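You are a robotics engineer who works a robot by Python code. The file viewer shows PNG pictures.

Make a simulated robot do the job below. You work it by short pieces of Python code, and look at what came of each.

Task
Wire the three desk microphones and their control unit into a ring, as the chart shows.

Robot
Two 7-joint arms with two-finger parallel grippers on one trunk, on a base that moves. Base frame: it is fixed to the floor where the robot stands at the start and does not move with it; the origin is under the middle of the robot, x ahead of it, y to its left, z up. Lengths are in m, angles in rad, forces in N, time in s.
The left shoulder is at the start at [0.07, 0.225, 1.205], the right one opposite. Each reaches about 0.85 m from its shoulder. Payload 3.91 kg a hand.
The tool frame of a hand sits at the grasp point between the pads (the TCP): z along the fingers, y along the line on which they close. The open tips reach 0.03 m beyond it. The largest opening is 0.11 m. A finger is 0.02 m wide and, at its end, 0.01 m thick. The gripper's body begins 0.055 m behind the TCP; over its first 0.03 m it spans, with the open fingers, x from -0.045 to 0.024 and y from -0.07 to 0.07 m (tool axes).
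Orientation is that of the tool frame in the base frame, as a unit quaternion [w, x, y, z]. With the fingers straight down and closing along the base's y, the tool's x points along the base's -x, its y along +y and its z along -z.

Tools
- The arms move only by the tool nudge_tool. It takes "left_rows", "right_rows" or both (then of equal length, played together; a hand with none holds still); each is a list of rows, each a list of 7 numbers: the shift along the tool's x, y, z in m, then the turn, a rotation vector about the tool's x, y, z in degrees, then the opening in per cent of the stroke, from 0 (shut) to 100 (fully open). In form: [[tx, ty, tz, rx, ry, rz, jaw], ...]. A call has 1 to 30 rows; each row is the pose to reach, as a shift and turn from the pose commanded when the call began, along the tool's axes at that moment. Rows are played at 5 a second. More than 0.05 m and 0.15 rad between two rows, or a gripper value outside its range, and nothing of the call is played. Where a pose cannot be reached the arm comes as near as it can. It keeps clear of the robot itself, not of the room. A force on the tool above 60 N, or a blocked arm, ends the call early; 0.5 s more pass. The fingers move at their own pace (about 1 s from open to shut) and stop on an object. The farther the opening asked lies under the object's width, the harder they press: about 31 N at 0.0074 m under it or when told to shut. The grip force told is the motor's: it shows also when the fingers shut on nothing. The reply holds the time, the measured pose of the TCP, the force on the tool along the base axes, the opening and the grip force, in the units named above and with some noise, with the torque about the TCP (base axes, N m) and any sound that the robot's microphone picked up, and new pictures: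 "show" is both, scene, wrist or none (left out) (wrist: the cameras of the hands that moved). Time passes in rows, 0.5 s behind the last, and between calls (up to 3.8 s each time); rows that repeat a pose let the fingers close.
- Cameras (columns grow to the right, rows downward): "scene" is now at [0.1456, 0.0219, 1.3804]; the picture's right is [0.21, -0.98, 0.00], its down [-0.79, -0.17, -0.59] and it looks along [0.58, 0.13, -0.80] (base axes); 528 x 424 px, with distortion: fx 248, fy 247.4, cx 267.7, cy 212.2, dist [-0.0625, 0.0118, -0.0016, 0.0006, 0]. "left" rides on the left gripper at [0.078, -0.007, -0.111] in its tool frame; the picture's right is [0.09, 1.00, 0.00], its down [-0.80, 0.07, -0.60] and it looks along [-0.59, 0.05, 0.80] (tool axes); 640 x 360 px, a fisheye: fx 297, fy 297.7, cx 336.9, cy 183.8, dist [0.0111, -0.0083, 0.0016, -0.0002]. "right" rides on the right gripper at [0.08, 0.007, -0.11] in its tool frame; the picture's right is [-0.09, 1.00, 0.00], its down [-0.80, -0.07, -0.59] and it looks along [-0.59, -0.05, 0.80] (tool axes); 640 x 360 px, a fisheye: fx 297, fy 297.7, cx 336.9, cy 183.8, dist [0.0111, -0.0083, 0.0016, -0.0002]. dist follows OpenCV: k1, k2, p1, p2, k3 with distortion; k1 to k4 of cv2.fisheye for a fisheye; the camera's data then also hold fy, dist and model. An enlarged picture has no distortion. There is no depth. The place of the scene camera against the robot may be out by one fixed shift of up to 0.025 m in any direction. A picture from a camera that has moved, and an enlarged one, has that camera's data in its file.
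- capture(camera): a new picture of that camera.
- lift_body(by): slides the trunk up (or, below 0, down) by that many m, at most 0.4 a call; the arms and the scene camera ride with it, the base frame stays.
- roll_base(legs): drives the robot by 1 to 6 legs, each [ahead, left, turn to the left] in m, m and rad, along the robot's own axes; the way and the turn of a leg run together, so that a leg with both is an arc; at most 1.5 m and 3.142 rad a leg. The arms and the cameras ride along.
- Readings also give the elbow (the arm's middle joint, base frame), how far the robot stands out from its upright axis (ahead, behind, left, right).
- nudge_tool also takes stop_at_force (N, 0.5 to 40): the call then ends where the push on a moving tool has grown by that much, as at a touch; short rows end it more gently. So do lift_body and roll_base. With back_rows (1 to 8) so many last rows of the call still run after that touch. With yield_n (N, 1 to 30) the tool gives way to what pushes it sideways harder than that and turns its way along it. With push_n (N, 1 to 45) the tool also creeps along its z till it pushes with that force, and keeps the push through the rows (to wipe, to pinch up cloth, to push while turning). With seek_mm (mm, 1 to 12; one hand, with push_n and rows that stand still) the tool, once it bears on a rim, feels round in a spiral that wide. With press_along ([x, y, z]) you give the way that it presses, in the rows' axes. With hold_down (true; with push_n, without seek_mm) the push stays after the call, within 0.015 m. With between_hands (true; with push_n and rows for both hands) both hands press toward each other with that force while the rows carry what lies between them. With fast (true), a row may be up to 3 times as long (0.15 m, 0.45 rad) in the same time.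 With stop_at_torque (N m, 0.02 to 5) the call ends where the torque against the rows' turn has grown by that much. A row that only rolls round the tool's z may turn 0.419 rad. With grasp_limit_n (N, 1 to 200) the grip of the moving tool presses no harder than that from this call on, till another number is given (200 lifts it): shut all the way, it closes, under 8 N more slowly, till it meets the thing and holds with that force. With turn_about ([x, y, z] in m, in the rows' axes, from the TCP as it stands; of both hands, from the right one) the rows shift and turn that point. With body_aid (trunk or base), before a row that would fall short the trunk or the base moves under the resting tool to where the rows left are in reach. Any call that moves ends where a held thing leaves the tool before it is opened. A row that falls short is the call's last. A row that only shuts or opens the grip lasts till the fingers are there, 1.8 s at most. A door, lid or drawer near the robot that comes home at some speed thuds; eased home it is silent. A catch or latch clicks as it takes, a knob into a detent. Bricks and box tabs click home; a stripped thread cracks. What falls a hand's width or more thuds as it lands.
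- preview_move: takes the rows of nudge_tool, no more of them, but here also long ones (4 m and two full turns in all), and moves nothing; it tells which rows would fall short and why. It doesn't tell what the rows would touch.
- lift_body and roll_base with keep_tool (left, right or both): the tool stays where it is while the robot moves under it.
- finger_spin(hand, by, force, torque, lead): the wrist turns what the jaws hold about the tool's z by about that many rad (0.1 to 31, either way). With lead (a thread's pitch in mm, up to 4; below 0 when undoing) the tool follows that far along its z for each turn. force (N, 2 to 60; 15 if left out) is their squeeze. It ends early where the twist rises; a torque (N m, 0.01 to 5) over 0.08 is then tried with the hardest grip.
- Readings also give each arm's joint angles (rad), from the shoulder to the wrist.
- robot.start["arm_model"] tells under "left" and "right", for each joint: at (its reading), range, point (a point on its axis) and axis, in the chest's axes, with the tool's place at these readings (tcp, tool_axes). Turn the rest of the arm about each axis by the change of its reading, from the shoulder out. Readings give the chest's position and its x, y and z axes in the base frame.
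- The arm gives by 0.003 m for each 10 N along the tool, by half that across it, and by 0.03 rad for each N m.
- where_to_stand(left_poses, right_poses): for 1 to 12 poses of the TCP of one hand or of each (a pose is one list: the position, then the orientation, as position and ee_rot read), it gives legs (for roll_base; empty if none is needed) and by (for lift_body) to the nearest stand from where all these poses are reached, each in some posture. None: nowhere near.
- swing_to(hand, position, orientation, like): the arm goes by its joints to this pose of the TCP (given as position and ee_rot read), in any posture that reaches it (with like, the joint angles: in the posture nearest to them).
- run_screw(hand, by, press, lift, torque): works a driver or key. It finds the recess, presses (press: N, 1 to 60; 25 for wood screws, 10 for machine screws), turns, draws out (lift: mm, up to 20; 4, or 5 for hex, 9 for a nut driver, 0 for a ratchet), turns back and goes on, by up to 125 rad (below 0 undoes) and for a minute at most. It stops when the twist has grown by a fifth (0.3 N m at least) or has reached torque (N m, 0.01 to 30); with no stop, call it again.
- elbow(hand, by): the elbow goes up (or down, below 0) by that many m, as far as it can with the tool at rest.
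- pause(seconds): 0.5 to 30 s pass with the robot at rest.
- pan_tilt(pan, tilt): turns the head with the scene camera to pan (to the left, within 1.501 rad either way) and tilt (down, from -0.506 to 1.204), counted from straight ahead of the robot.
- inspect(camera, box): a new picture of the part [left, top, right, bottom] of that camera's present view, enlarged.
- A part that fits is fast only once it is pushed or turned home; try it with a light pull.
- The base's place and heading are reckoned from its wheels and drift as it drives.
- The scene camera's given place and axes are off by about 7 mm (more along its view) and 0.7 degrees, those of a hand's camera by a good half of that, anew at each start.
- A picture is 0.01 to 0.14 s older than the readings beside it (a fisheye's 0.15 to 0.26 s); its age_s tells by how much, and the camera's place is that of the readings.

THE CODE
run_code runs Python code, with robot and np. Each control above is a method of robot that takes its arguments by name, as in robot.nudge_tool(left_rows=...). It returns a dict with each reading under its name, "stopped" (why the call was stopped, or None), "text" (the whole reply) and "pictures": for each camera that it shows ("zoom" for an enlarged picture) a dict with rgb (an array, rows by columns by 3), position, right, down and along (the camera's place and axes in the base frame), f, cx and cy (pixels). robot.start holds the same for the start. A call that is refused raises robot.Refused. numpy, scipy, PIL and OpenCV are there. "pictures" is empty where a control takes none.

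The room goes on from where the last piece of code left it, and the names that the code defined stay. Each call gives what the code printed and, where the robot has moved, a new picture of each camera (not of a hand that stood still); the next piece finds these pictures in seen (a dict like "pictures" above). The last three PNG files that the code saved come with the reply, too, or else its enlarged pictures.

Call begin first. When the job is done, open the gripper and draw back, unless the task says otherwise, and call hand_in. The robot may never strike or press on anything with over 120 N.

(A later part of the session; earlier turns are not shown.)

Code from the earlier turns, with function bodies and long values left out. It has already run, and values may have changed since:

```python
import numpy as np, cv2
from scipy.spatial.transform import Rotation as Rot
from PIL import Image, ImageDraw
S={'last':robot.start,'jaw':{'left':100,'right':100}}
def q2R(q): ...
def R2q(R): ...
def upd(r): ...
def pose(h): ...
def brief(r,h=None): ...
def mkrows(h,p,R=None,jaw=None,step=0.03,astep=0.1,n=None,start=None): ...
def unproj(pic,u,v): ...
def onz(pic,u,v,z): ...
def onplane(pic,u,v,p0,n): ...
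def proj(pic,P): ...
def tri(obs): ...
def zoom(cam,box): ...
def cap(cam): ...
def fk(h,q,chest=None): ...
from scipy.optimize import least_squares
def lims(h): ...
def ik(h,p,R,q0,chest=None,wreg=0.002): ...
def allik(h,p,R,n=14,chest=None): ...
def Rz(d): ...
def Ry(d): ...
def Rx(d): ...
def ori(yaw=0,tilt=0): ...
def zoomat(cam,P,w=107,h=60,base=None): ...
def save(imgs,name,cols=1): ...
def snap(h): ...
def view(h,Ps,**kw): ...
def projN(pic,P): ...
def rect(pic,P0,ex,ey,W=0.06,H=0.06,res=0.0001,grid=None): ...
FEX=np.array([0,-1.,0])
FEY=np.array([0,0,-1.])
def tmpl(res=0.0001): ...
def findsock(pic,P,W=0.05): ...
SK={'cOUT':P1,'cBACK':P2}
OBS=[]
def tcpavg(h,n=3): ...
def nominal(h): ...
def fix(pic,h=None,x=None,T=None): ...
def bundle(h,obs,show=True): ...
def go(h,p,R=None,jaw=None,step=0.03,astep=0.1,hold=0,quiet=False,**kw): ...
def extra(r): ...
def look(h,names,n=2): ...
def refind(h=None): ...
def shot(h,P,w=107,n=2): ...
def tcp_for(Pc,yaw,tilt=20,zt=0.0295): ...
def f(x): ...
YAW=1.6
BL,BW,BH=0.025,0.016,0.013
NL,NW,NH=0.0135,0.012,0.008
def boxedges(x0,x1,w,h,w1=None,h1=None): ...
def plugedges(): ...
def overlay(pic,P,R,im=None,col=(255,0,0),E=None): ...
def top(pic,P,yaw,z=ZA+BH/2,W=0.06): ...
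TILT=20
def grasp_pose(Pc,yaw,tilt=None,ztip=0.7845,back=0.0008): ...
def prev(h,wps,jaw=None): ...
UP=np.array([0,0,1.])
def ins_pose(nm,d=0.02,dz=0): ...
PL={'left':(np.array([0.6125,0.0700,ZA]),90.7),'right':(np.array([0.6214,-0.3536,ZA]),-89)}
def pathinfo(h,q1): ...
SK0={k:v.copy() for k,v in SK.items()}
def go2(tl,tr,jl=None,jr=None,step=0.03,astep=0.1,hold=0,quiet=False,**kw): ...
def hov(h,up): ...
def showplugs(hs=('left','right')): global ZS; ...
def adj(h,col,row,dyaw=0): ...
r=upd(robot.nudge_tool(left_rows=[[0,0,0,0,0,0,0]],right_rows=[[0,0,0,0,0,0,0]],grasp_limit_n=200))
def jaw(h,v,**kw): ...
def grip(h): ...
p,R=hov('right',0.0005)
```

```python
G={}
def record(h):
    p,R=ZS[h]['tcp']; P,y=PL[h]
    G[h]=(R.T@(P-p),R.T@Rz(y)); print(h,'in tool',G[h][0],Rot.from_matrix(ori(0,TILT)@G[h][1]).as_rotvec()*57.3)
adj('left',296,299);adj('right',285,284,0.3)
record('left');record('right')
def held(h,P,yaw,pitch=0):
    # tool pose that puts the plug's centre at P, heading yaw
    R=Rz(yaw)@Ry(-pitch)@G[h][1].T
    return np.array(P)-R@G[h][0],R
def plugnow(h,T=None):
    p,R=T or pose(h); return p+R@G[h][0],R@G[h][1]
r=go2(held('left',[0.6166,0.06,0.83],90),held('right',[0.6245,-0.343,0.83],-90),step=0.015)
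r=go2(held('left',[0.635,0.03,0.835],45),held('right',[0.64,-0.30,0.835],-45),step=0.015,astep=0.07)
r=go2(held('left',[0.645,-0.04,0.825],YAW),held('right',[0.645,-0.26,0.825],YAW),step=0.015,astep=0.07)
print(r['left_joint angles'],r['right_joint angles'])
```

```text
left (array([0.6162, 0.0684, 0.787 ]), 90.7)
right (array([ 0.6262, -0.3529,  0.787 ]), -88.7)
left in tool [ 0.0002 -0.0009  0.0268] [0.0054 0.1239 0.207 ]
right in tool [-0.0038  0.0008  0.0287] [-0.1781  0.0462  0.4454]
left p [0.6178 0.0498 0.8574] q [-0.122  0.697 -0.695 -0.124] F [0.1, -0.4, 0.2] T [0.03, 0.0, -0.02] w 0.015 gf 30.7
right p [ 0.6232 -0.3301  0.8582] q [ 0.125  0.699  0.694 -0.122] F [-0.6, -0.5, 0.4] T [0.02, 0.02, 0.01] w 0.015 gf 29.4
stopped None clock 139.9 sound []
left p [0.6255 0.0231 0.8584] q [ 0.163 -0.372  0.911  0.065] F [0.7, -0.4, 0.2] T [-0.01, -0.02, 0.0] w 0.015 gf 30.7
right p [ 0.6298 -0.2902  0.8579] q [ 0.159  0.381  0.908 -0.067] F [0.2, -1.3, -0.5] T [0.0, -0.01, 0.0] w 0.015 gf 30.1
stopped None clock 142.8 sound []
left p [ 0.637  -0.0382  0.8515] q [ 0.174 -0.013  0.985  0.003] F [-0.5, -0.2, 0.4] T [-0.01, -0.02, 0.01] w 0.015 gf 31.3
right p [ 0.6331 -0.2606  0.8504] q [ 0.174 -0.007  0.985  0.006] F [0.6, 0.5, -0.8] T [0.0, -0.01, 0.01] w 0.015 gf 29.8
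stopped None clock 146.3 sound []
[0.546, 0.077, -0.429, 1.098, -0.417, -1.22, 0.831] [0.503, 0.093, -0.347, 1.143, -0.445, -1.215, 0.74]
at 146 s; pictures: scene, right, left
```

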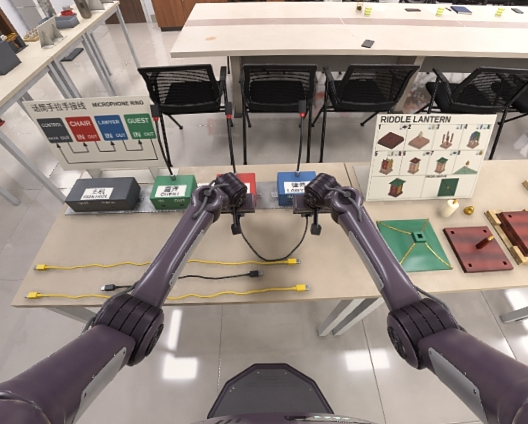

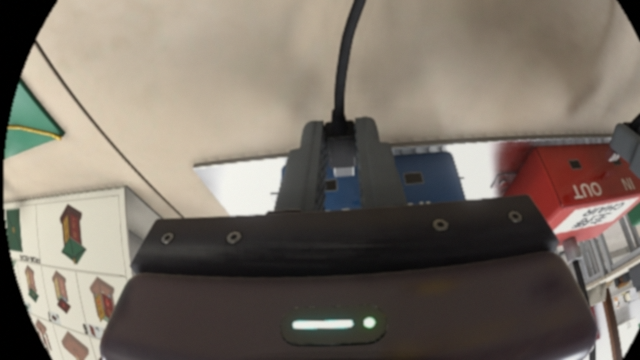

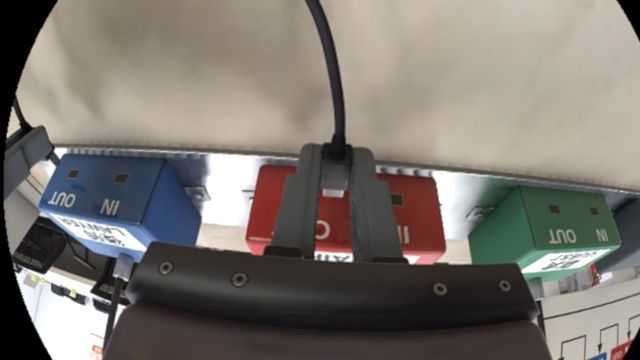

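```python
XF=np.zeros(4)
def xf(P,x): 
    c=np.array([0.7,0.1,0]); return Rz(np.degrees(x[3]))@(P-c)+c+x[:3]
def reloc(obs,smin=0.62):
    global XF,YAW,SK
    obs=[o for o in obs if o['s']>smin]
    def f(x):
        res=[]
        for o in obs:
            P=xf(SK0[o['nm']],x); pic=fix(o['pic'])
            res+=list((proj(pic,P)-o['uv'])/pic['f']*np.linalg.norm(P-pic['position'])*1000)
        return np.r_[res,x[2]/0.001*0.5,(x[3]-XF[3])/0.01*0.5]
    s=least_squares(f,XF,x_scale=0.001); XF=s.x
    SK={k:xf(v,XF) for k,v in SK0.items()}; YAW=1.62+np.degrees(XF[3])
    print('XF',XF,'YAW',YAW,'res',np.round(s.fun,1))
n0=len(OBS)
o=look('left',['chIN','gOUT','lIN','lOUT'])+look('right',['lIN','lOUT','chOUT'])
reloc(o)
def inhand(h,other=None):
    z=shot(h,plugnow(h)[0]); P,R=plugnow(h,z['tcp']); ims=[overlay(z,P,R)]
    if other:
        z2=shot(other,P,w=90); ims.append(overlay(z2,P,R))
    return ims
save(inhand('left','right')+inhand('right','left'),'a.png',2)
save([k['im'] for k in o],'b.png',8)
```

```text
67 chIN 0.67 [0.6986 0.0089 0.8111]
68 gOUT 0.82 [0.6935 0.1635 0.8119]
69 lIN 0.91 [ 0.705  -0.211   0.8106]
70 lOUT 0.92 [ 0.7066 -0.2745  0.8107]
71 lIN 0.87 [ 0.705  -0.2093  0.8108]
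72 lOUT 0.53 [ 0.7066 -0.2732  0.8113]
73 chOUT 0.82 [ 0.7008 -0.053   0.8101]
XF [ 0.0015 -0.0002 -0.0008 -0.0073] YAW 1.1999300350290079 res [ 1.2 -0.3  0.4 -0.2  1.   0.1 -1.   0.2 -0.1 -0.2 -0.9  0.4 -0.4 -0.4]
at 152 s; pictures: scene, a.png, b.png
```

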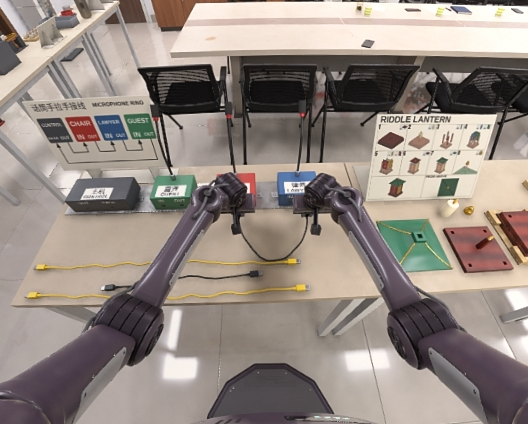

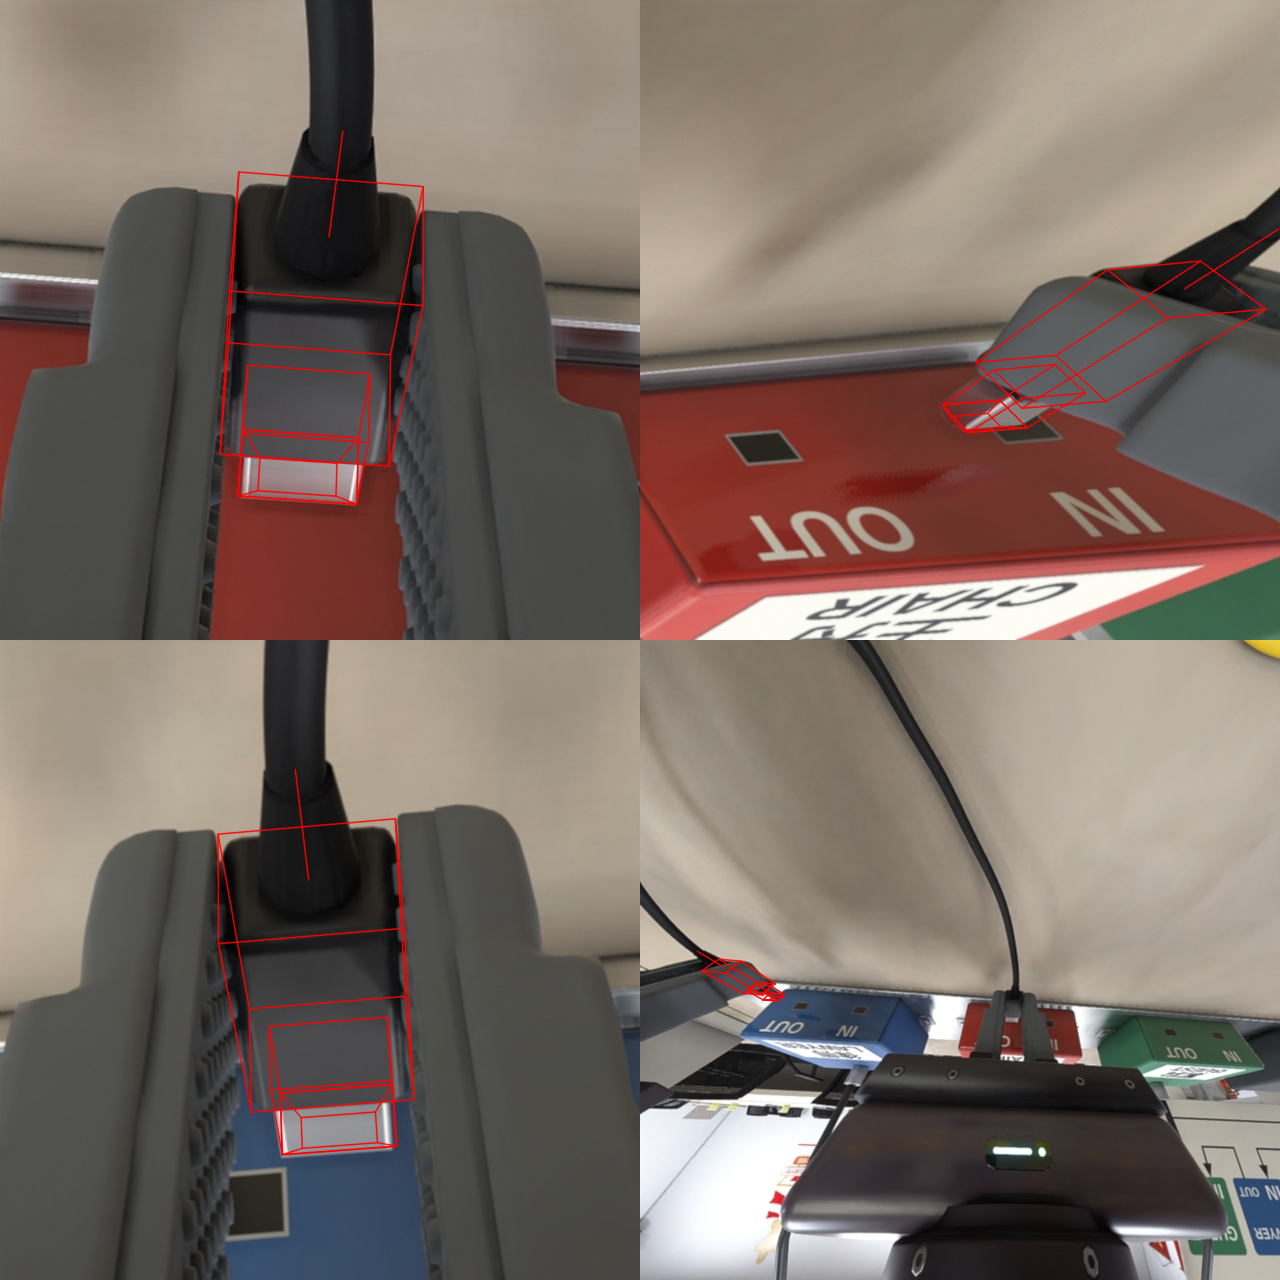

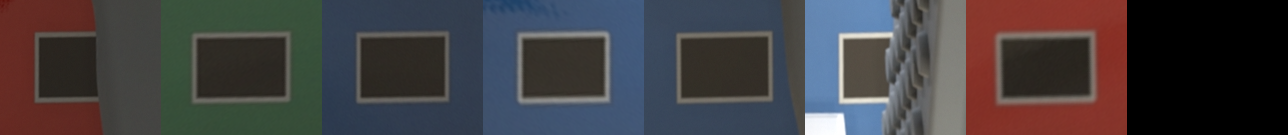

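```python
def NRM(): return Rz(YAW)[:,0]
TIP=BL/2+NL
def standoff(h,nm,d,off=(0,0)):
    return held(h,SK[nm]-NRM()*(TIP+d)+Rz(YAW)[:,1]*off[0]+UP*off[1],YAW)
def sockedges():
    c=[np.array([0,a*0.007,b*0.0051]) for a,b in((-1,-1),(1,-1),(1,1),(-1,1))]
    return [(c[i],c[(i+1)%4]) for i in range(4)]
def relpos(h,nm,T=None):
    P,R=plugnow(h,T); tip=P+R[:,0]*TIP
    return np.round(Rz(YAW).T@(tip-SK[nm])*1000,1),np.round(Rot.from_matrix(Rz(YAW).T@R).as_rotvec()*57.3,1)
def aim(h,nm,other=None,name='a.png'):
    z=shot(h,SK[nm]-NRM()*0.012); P,R=plugnow(h,z['tcp'])
    print('tip rel (depth,left,up) mm, rot',*relpos(h,nm,z['tcp']))
    ims=[overlay(z,SK[nm],Rz(YAW),overlay(z,P,R),(0,255,0),sockedges()),rect(z,SK[nm],FEX,FEY,0.04,0.04,res=0.0000625,grid=0.005)[:640,:640]]
    if other:
        z2=shot(other,SK[nm]-NRM()*0.012,w=70); ims.append(overlay(z2,SK[nm],Rz(YAW),overlay(z2,P,R),(0,255,0),sockedges()))
    save(ims,name,3); return z
r=go2(standoff('left','chOUT',0.008),held('right',[0.635,-0.27,0.825],YAW),step=0.008)
z=aim('left','chOUT','right')
```

```text
left p [ 0.6573 -0.0527  0.8354] q [ 0.177 -0.009  0.984  0.002] F [0.3, 0.2, -0.9] T [0.0, 0.0, -0.03] w 0.015 gf 30.8
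right p [ 0.6208 -0.2717  0.8515] q [ 0.174 -0.008  0.985  0.002] F [1.0, 0.1, -0.8] T [0.01, -0.05, 0.01] w 0.015 gf 29.5
stopped None clock 153.7 sound []
tip rel (depth,left,up) mm, rot [-9.1  1.1 -0. ] [ 0.  -0.2  0.1]
at 156 s; pictures: scene, right, left, a.png
```

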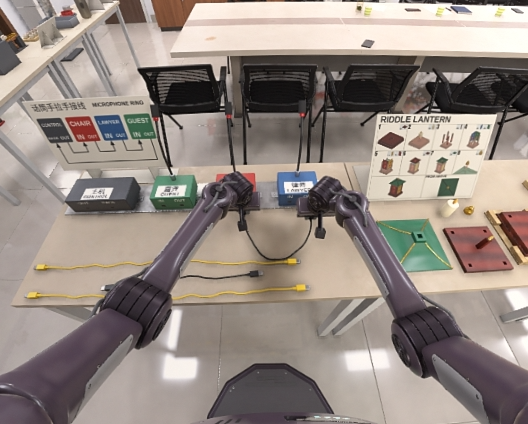

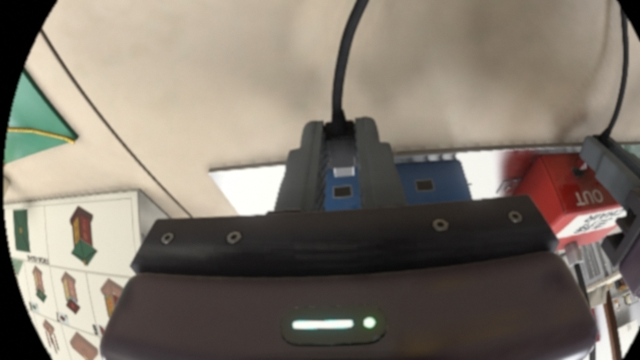

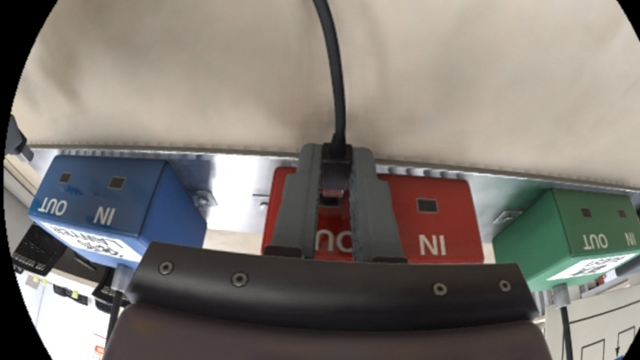

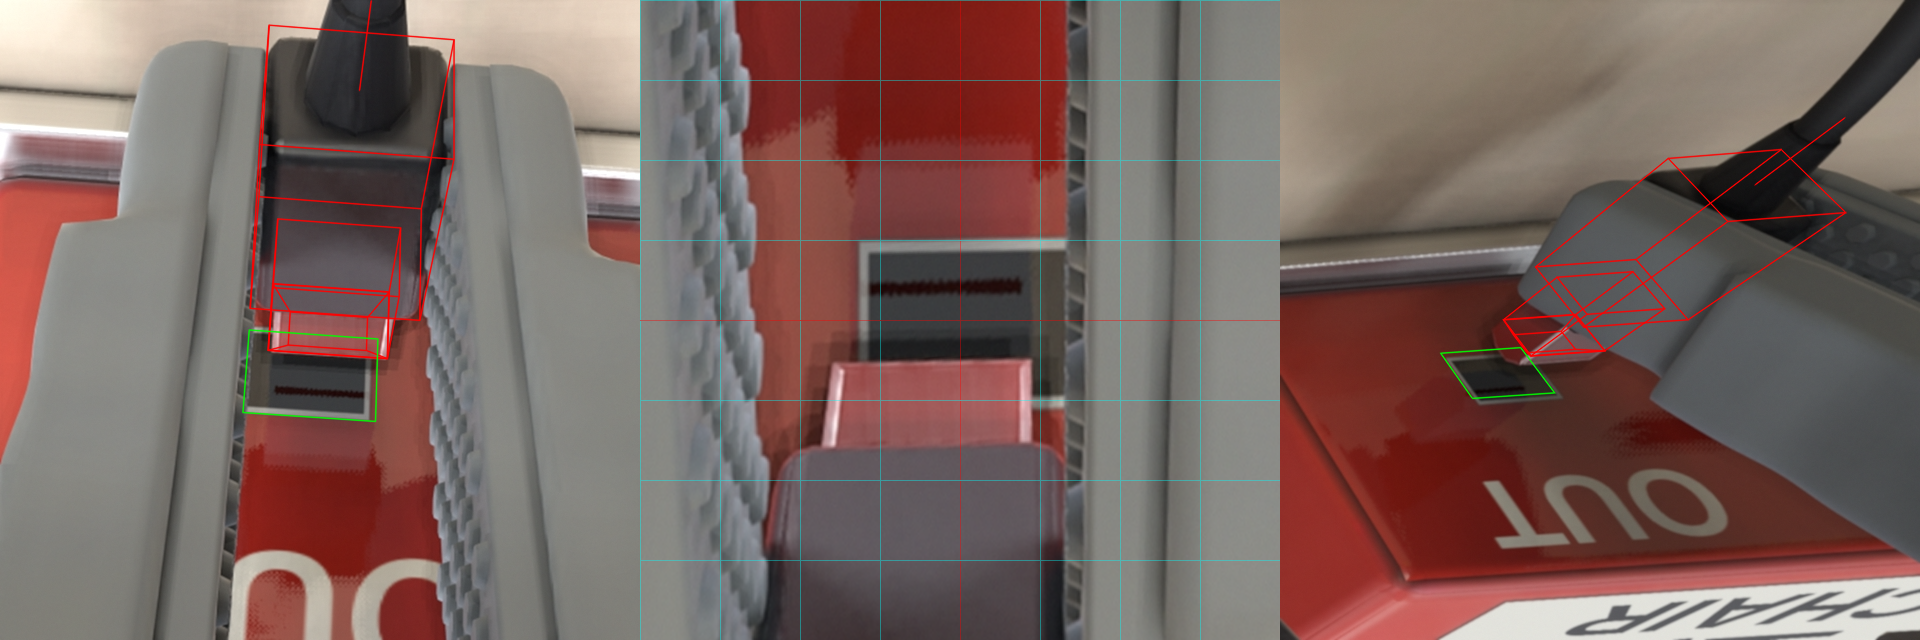

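```python
def rel(h,d,step=0.002,**kw):
    p,R=pose(h); v=R.T@np.array(d); n=int(max(1,np.ceil(np.linalg.norm(v)/step)))
    rows=[list(map(float,np.r_[v*i/n,0,0,0,S['jaw'][h]])) for i in range(1,n+1)]
    r=upd(robot.nudge_tool(**{h+'_rows':rows},**kw));extra(r);return r
def stat(h,nm,sec=0.6):
    r=upd(robot.pause(seconds=sec));extra(r)
    print('tip',*relpos(h,nm),'F',np.round(Rz(YAW).T@r[h+'_contact_force'],1),'T',r[h+'_torque'],'w',r[h+'_grip_width'])
def align(h,nm,d,off,tol=0.4):
    for i in range(4):
        T=tcpavg(h,3); e=relpos(h,nm,T)[0]/1000-np.array([-d,off[0],off[1]])
        print('err mm',e*1000)
        if np.abs(e[1:]).max()<tol/1000 and abs(e[0])<0.002: break
        rel(h,-Rz(YAW)@e*(1 if i==0 else 0.8),step=0.004)
align('left','chOUT',0.004,(-0.0006,0))
r=rel('left',NRM()*0.012,step=0.001,stop_at_force=6); stat('left','chOUT')
z=aim('left','chOUT','right')
```

```text
err mm [-5.2  1.6  0. ]
err mm [ 0.8 -1.2 -1.7]
err mm [ 0.8 -0.2 -0. ]
  !! stopped in row 4 (left hand): the force on the tool changed by as much as was asked; the commanded pose now lies on the row's line, as far along as the tool got
tip [-1.6 -1.1  0.9] [ 0.1 -0.2 -0. ] F [-0.7 -2.3  0.2] T [0.0, -0.03, -0.03] w 0.015
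tip rel (depth,left,up) mm, rot [-1.4 -1.1  1.4] [-0.  -0.3 -0.1]
at 166 s; pictures: scene, left, a.png
```

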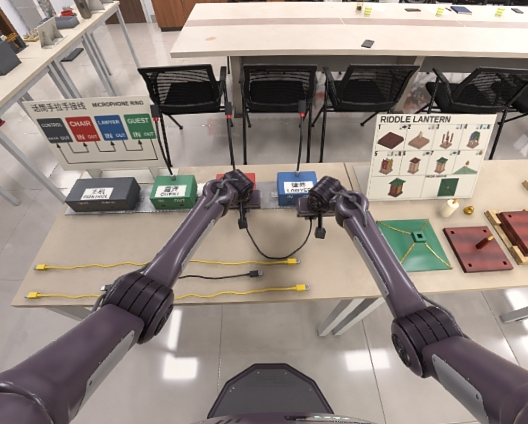

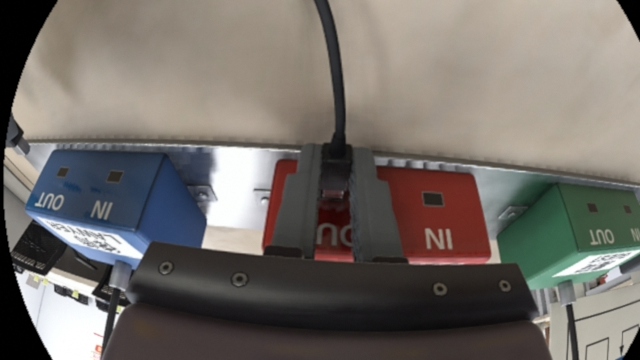

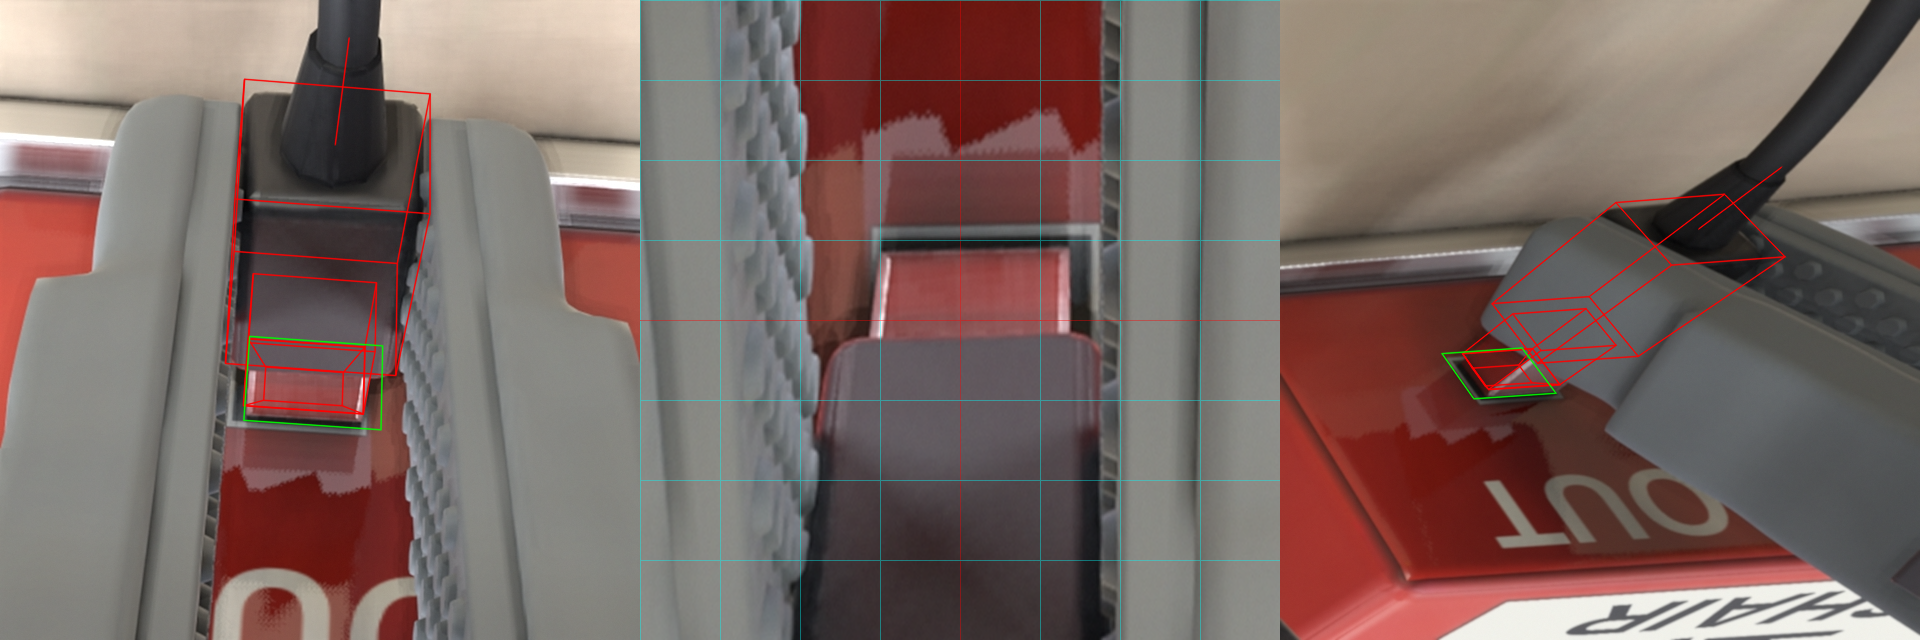

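```python
LFT=lambda: Rz(YAW)[:,1]
r=rel('left',-LFT()*0.0008); stat('left','chOUT')
r=rel('left',NRM()*0.016,step=0.001,stop_at_force=10); stat('left','chOUT')
z=aim('left','chOUT','right')
```

```text
tip [-1.4 -1.1  1.4] [-0.  -0.3 -0.1] F [-2.  -2.7  1.6] T [-0.05, -0.02, -0.08] w 0.015
  !! stopped in row 13 (left hand): the force on the tool changed by as much as was asked; the commanded pose now lies on the row's line, as far along as the tool got
tip [ 5.8 -2.3  1.2] [-0.  -0.3 -0.2] F [-2.  -2.   2.6] T [-0.01, -0.01, -0.08] w 0.015
tip rel (depth,left,up) mm, rot [ 5.8 -2.2  1.2] [-0.  -0.3 -0.2]
at 172 s; pictures: scene, left, a.png
```

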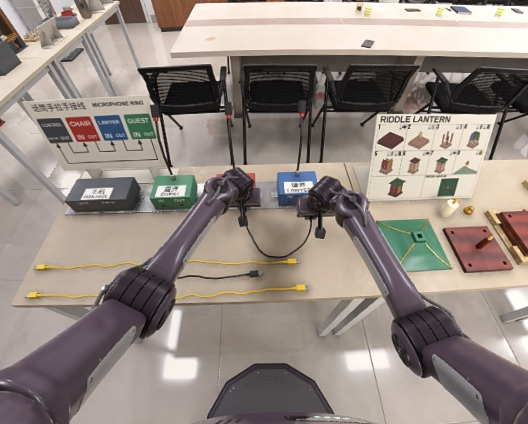

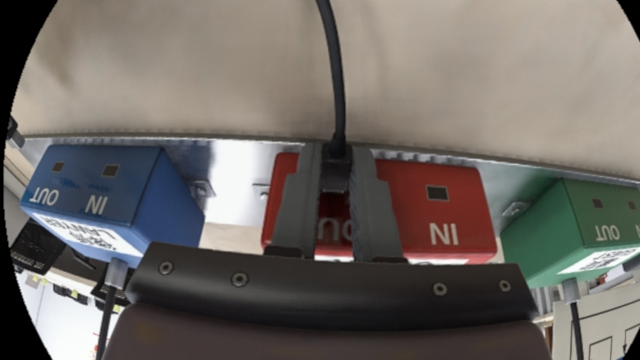

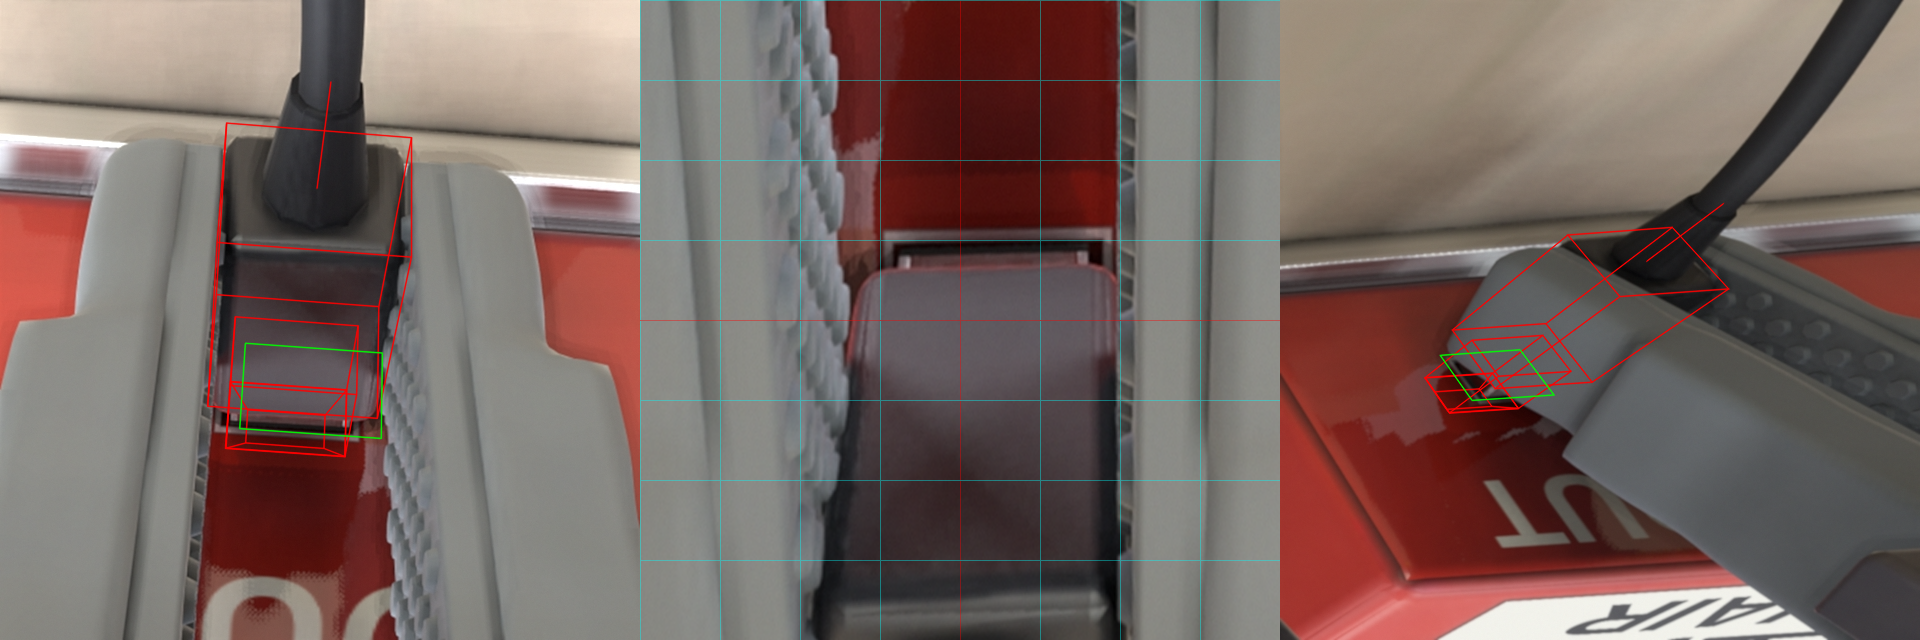

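```python
r=rel('left',NRM()*0.012-LFT()*0.0006+UP*0.0008,step=0.001,stop_at_force=20); brief(r,'left'); stat('left','chOUT')
z=aim('left','chOUT','right')
```

```text
!! heard: snap
  !! stopped in row 13 (left hand): the force on the tool changed by as much as was asked; the commanded pose now lies on the row's line, as far along as the tool got
left p [ 0.6761 -0.0542  0.8377] q [ 0.169 -0.007  0.986  0.   ] F [-6.8, 0.0, 5.3] T [0.03, 0.08, 0.03] w 0.015 gf 30.6
stopped stopped in row 13 (left hand): the force on the tool changed by as much as was asked; the commanded pose now lies on the row's line, as far along as the tool got clock 175.7 sound [('heard', 'snap')]
tip [ 9.7 -1.3  1.9] [-0.1  0.3  0. ] F [-8.3 -0.8  6.6] T [-0.02, 0.1, 0.03] w 0.015
tip rel (depth,left,up) mm, rot [ 9.7 -1.3  1.9] [-0.1  0.3  0. ]
at 178 s; pictures: scene, left, a.png
```

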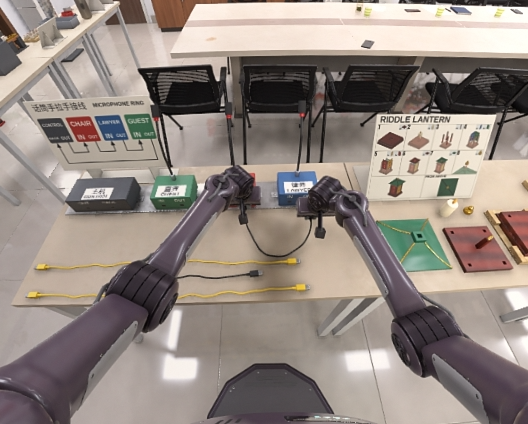

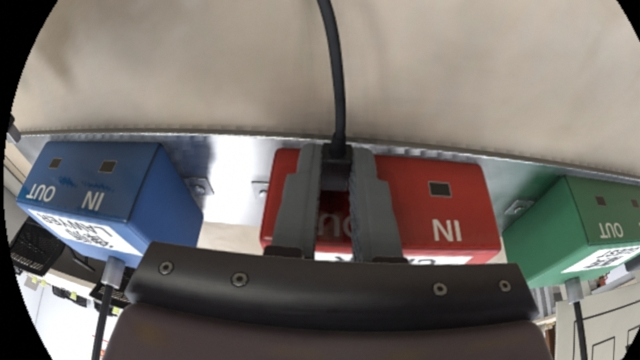

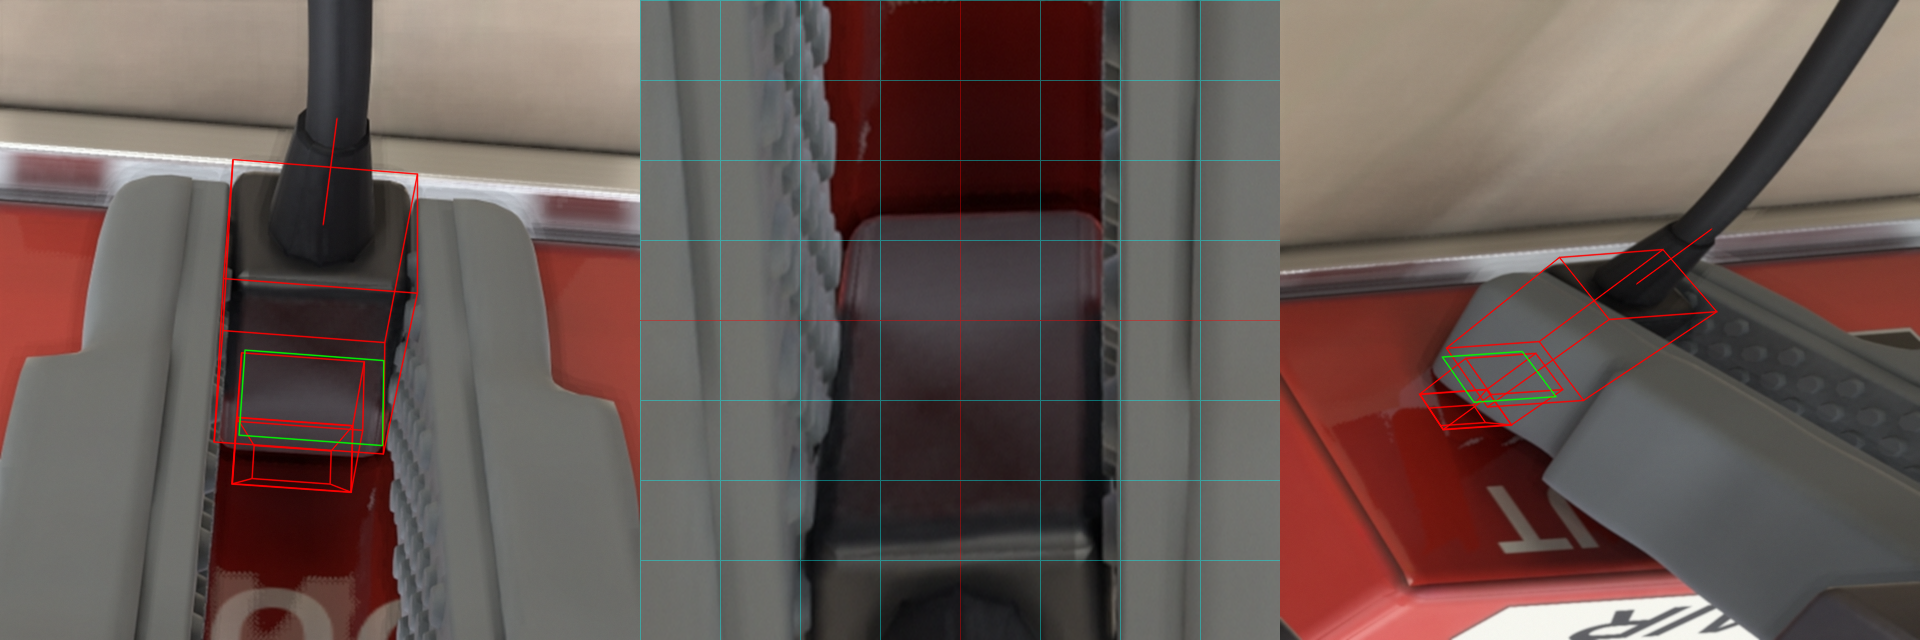

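```python
r=rel('left',-NRM()*0.002+UP*0.001,step=0.001); stat('left','chOUT',1.0)
for i in range(4):
    F=Rz(YAW).T@S['last']['left_contact_force']
    if F[0]>2.2: break
    r=rel('left',-NRM()*0.001,step=0.001); stat('left','chOUT',1.0)
```

```text
tip [ 9.5 -1.3  1.9] [-0.   0.2 -0.1] F [-2.3 -0.4 -0.1] T [0.02, 0.11, 0.04] w 0.015
tip [ 9.5 -1.2  2. ] [ 0.  -0.   0.2] F [0.7 1.7 0.9] T [0.05, 0.02, 0.05] w 0.015
tip [ 9.6 -1.2  2.1] [ 0.  -0.4  0.2] F [4.7 0.6 0.1] T [0.02, -0.06, 0.06] w 0.015
at 184 s; pictures: scene
```

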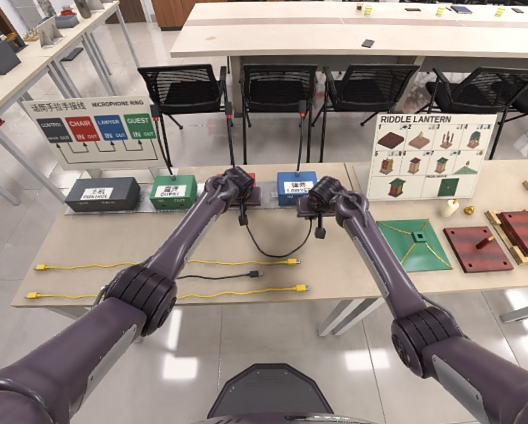

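```python
def release(h,nm):
    jaw(h,28); 
    p,R=pose(h); r=go(h,p+UP*0.035-NRM()*0.015,R,step=0.008,quiet=True); return r
r=rel('left',NRM()*0.002,step=0.001); stat('left','chOUT')
release('left','chOUT')
r=go('left',[0.61,0.02,0.87],ori(-25,25))
r=go('right',*standoff('right','lIN',0.008),step=0.01)
z=aim('right','lIN','left')
save([shot('left',SK['chOUT']-NRM()*0.012)],'b.png')
```

```text
tip [ 9.5 -1.3  2. ] [-0.1 -0.2  0. ] F [2.8 0.9 0.4] T [0.01, -0.04, 0.02] w 0.015
left p [0.6115 0.0207 0.8706] q [ 0.21   0.212  0.953 -0.049] F [0.4, -1.1, 0.0] T [-0.01, 0.02, 0.01] w 0.0308 gf 0.0
stopped None clock 189.8 sound []
right p [ 0.6556 -0.2129  0.8368] q [ 0.174 -0.009  0.985  0.001] F [0.4, -0.6, 0.5] T [0.0, -0.01, 0.02] w 0.015 gf 29.7
stopped None clock 191.9 sound []
tip rel (depth,left,up) mm, rot [-9.2 -1.5 -0.2] [-0.2  0.   0.3]
at 195 s; pictures: scene, right, left, a.png, b.png
```

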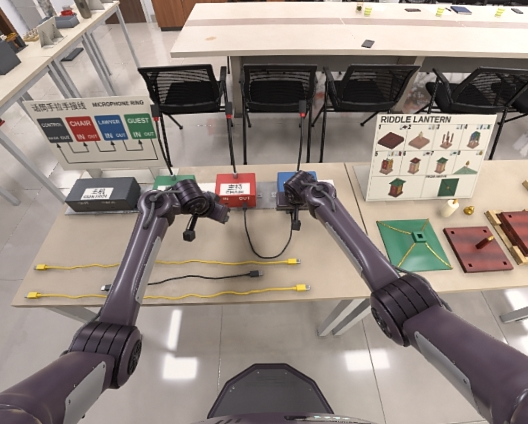

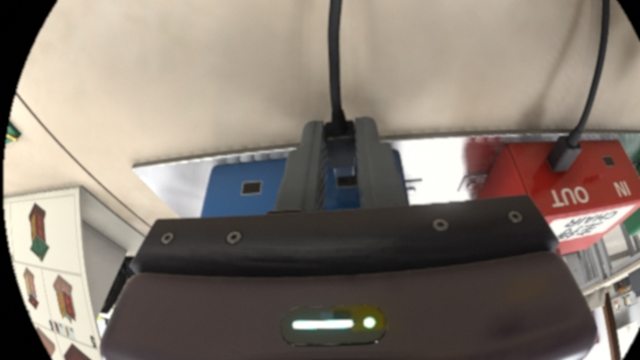

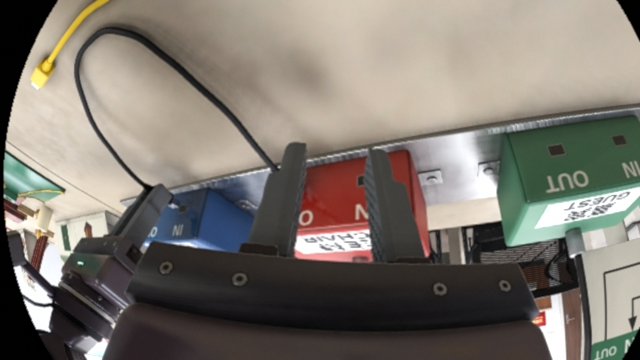

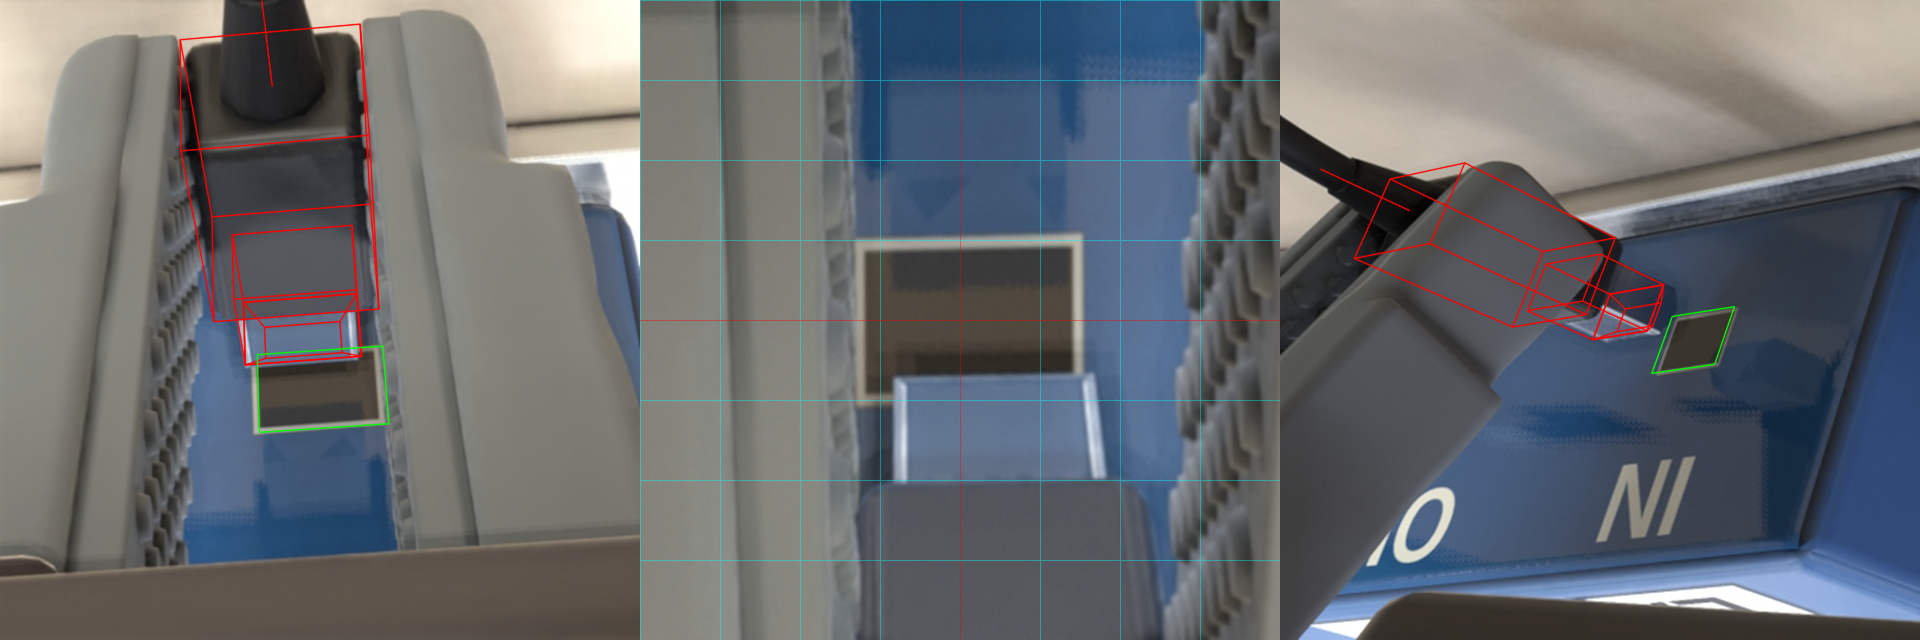

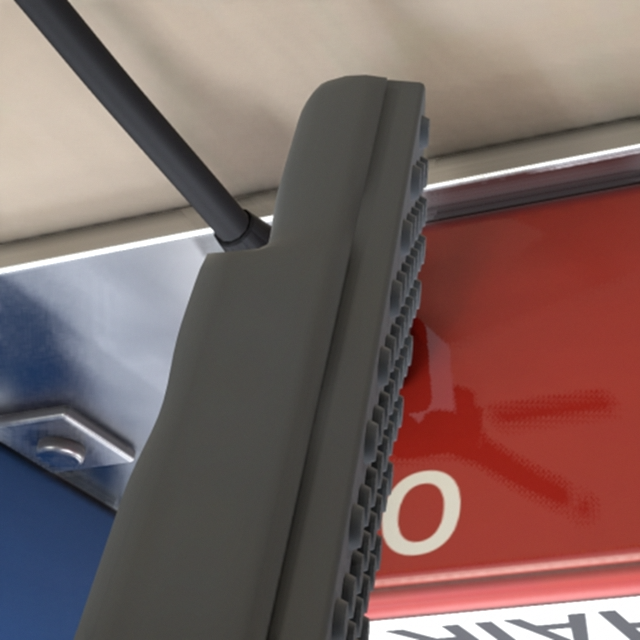

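```python
align('right','lIN',0.005,(-0.0006,0.0008),tol=0.5)
r=rel('right',NRM()*0.016,step=0.001,stop_at_force=7); stat('right','lIN',1.0)
z=aim('right','lIN','left')
```

```text
err mm [-4.1 -0.6 -1. ]
err mm [0.  0.4 0.2]
  !! stopped in row 16 (right hand): the force on the tool changed by as much as was asked; the commanded pose now lies on the row's line, as far along as the tool got
tip [6.2 1.  0.3] [0.2 0.3 0. ] F [-2.1 -0.1  0.8] T [0.05, 0.04, 0.03] w 0.015
tip rel (depth,left,up) mm, rot [6.2 1.  0.3] [0.2 0.3 0. ]
at 206 s; pictures: scene, right, a.png
```

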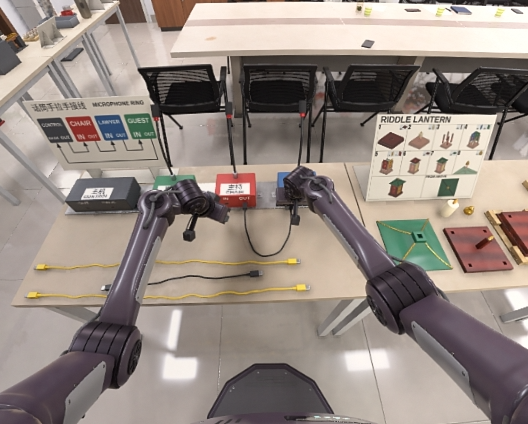

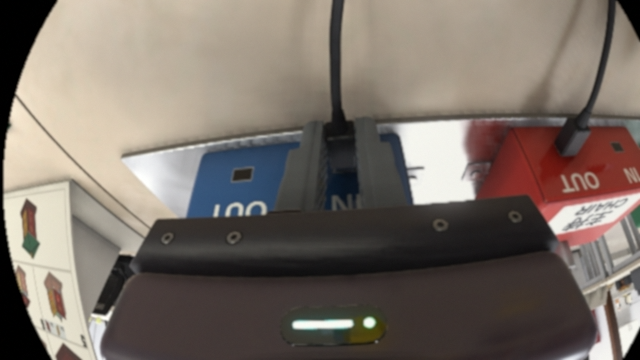

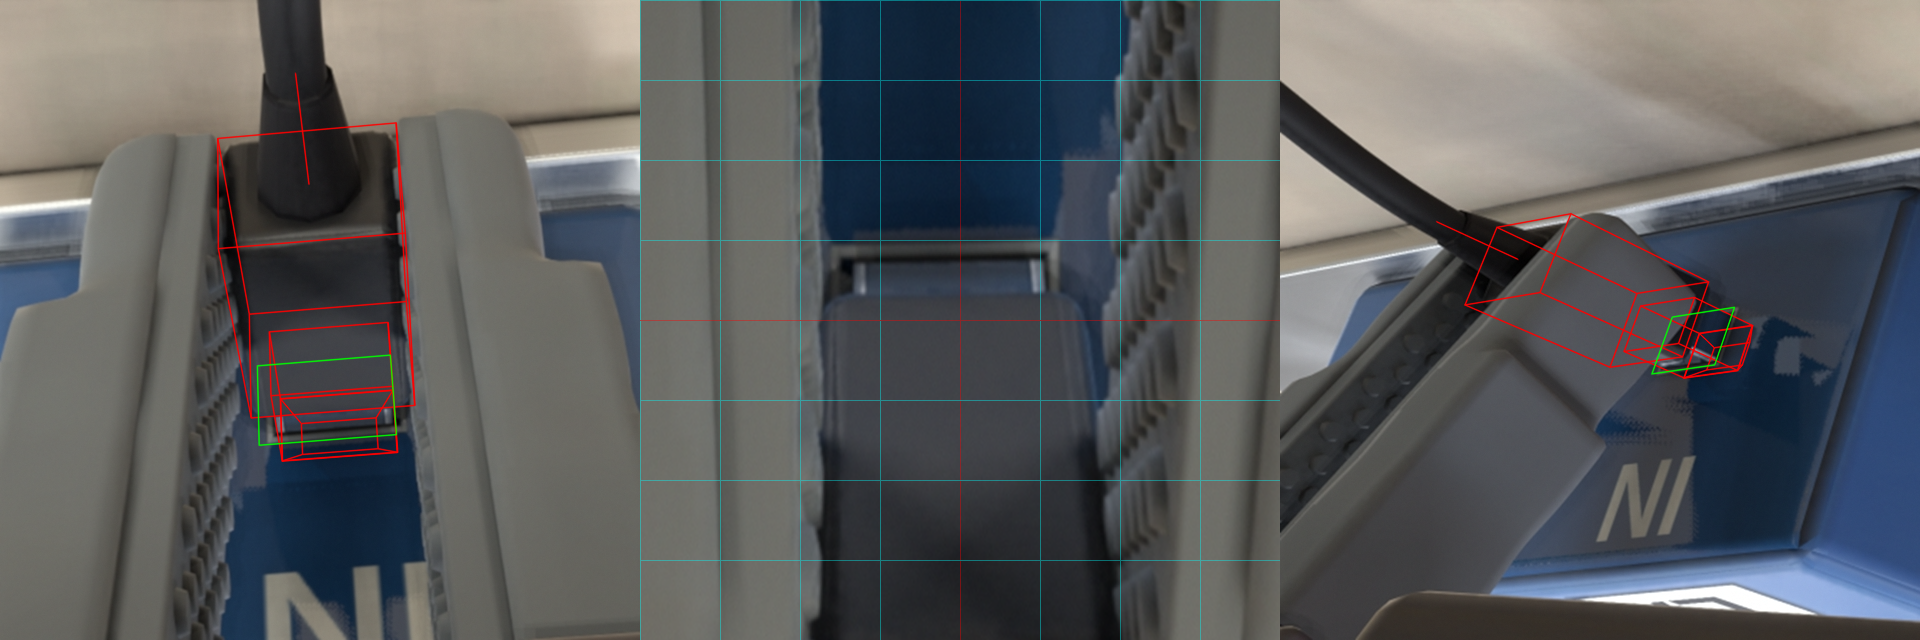

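```python
def home(h,nm):
    F=Rz(YAW).T@S['last'][h+'_contact_force']
    corr=LFT()*np.clip(F[1]*0.0003,-0.001,0.001)+UP*(0.0008+np.clip(F[2]*0.0002,-0.001,0.001))
    r=rel(h,NRM()*0.014+corr,step=0.001,stop_at_force=20); stat(h,nm); return 'snap' in r['text']
def pulltest(h,nm):
    for i in range(7):
        F=Rz(YAW).T@S['last'][h+'_contact_force']
        if F[0]>2.2: break
        d=0.002 if F[0]<-5 else 0.001
        rel(h,-NRM()*d+UP*np.clip(F[2]*0.00015,-0.001,0.001),step=0.001); stat(h,nm,1.0)
    rel(h,NRM()*0.0025,step=0.001); stat(h,nm)
if home('right','lIN'): pulltest('right','lIN')
z=aim('right','lIN','left')
```

```text
!! heard: snap
tip [11.5  0.1  0.8] [-0.1  1.3  0.3] F [-20.6   0.6   3.9] T [0.03, 0.3, 0.06] w 0.015
tip [11.5  0.1  0.9] [-0.1  1.3  0.3] F [-18.2   1.6   1.4] T [0.02, 0.34, 0.09] w 0.015
tip [11.6  0.3  0.9] [0.1 1.  0.3] F [-13.    0.6  -0.2] T [0.02, 0.29, 0.08] w 0.015
tip [11.5  0.2  0.8] [0.1 0.8 0.2] F [-8.8 -0.   0.5] T [0.0, 0.17, 0.1] w 0.015
tip [11.6  0.3  0.9] [0.2 0.5 0.2] F [-3.7  0.1 -0.8] T [0.04, 0.1, 0.14] w 0.015
tip [11.5  0.1  0.9] [0.3 0.3 0.1] F [-2.8  1.6 -2.8] T [0.02, 0.08, 0.09] w 0.015
tip [11.4  0.1  0.9] [0.3 0.3 0.1] F [ 1.7  0.5 -2.5] T [0.04, 0.05, 0.07] w 0.015
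tip [13.2  0.1  0.8] [0.3 0.  0.3] F [ 6.1  1.7 -1.5] T [0.04, -0.04, 0.08] w 0.015
tip [13.2  0.1  0.9] [0.2 0.2 0.1] F [-2.6  0.6  1.3] T [0.03, 0.01, 0.07] w 0.015
tip rel (depth,left,up) mm, rot [13.2  0.1  0.9] [0.2 0.2 0.1]
at 225 s; pictures: scene, right, a.png
```

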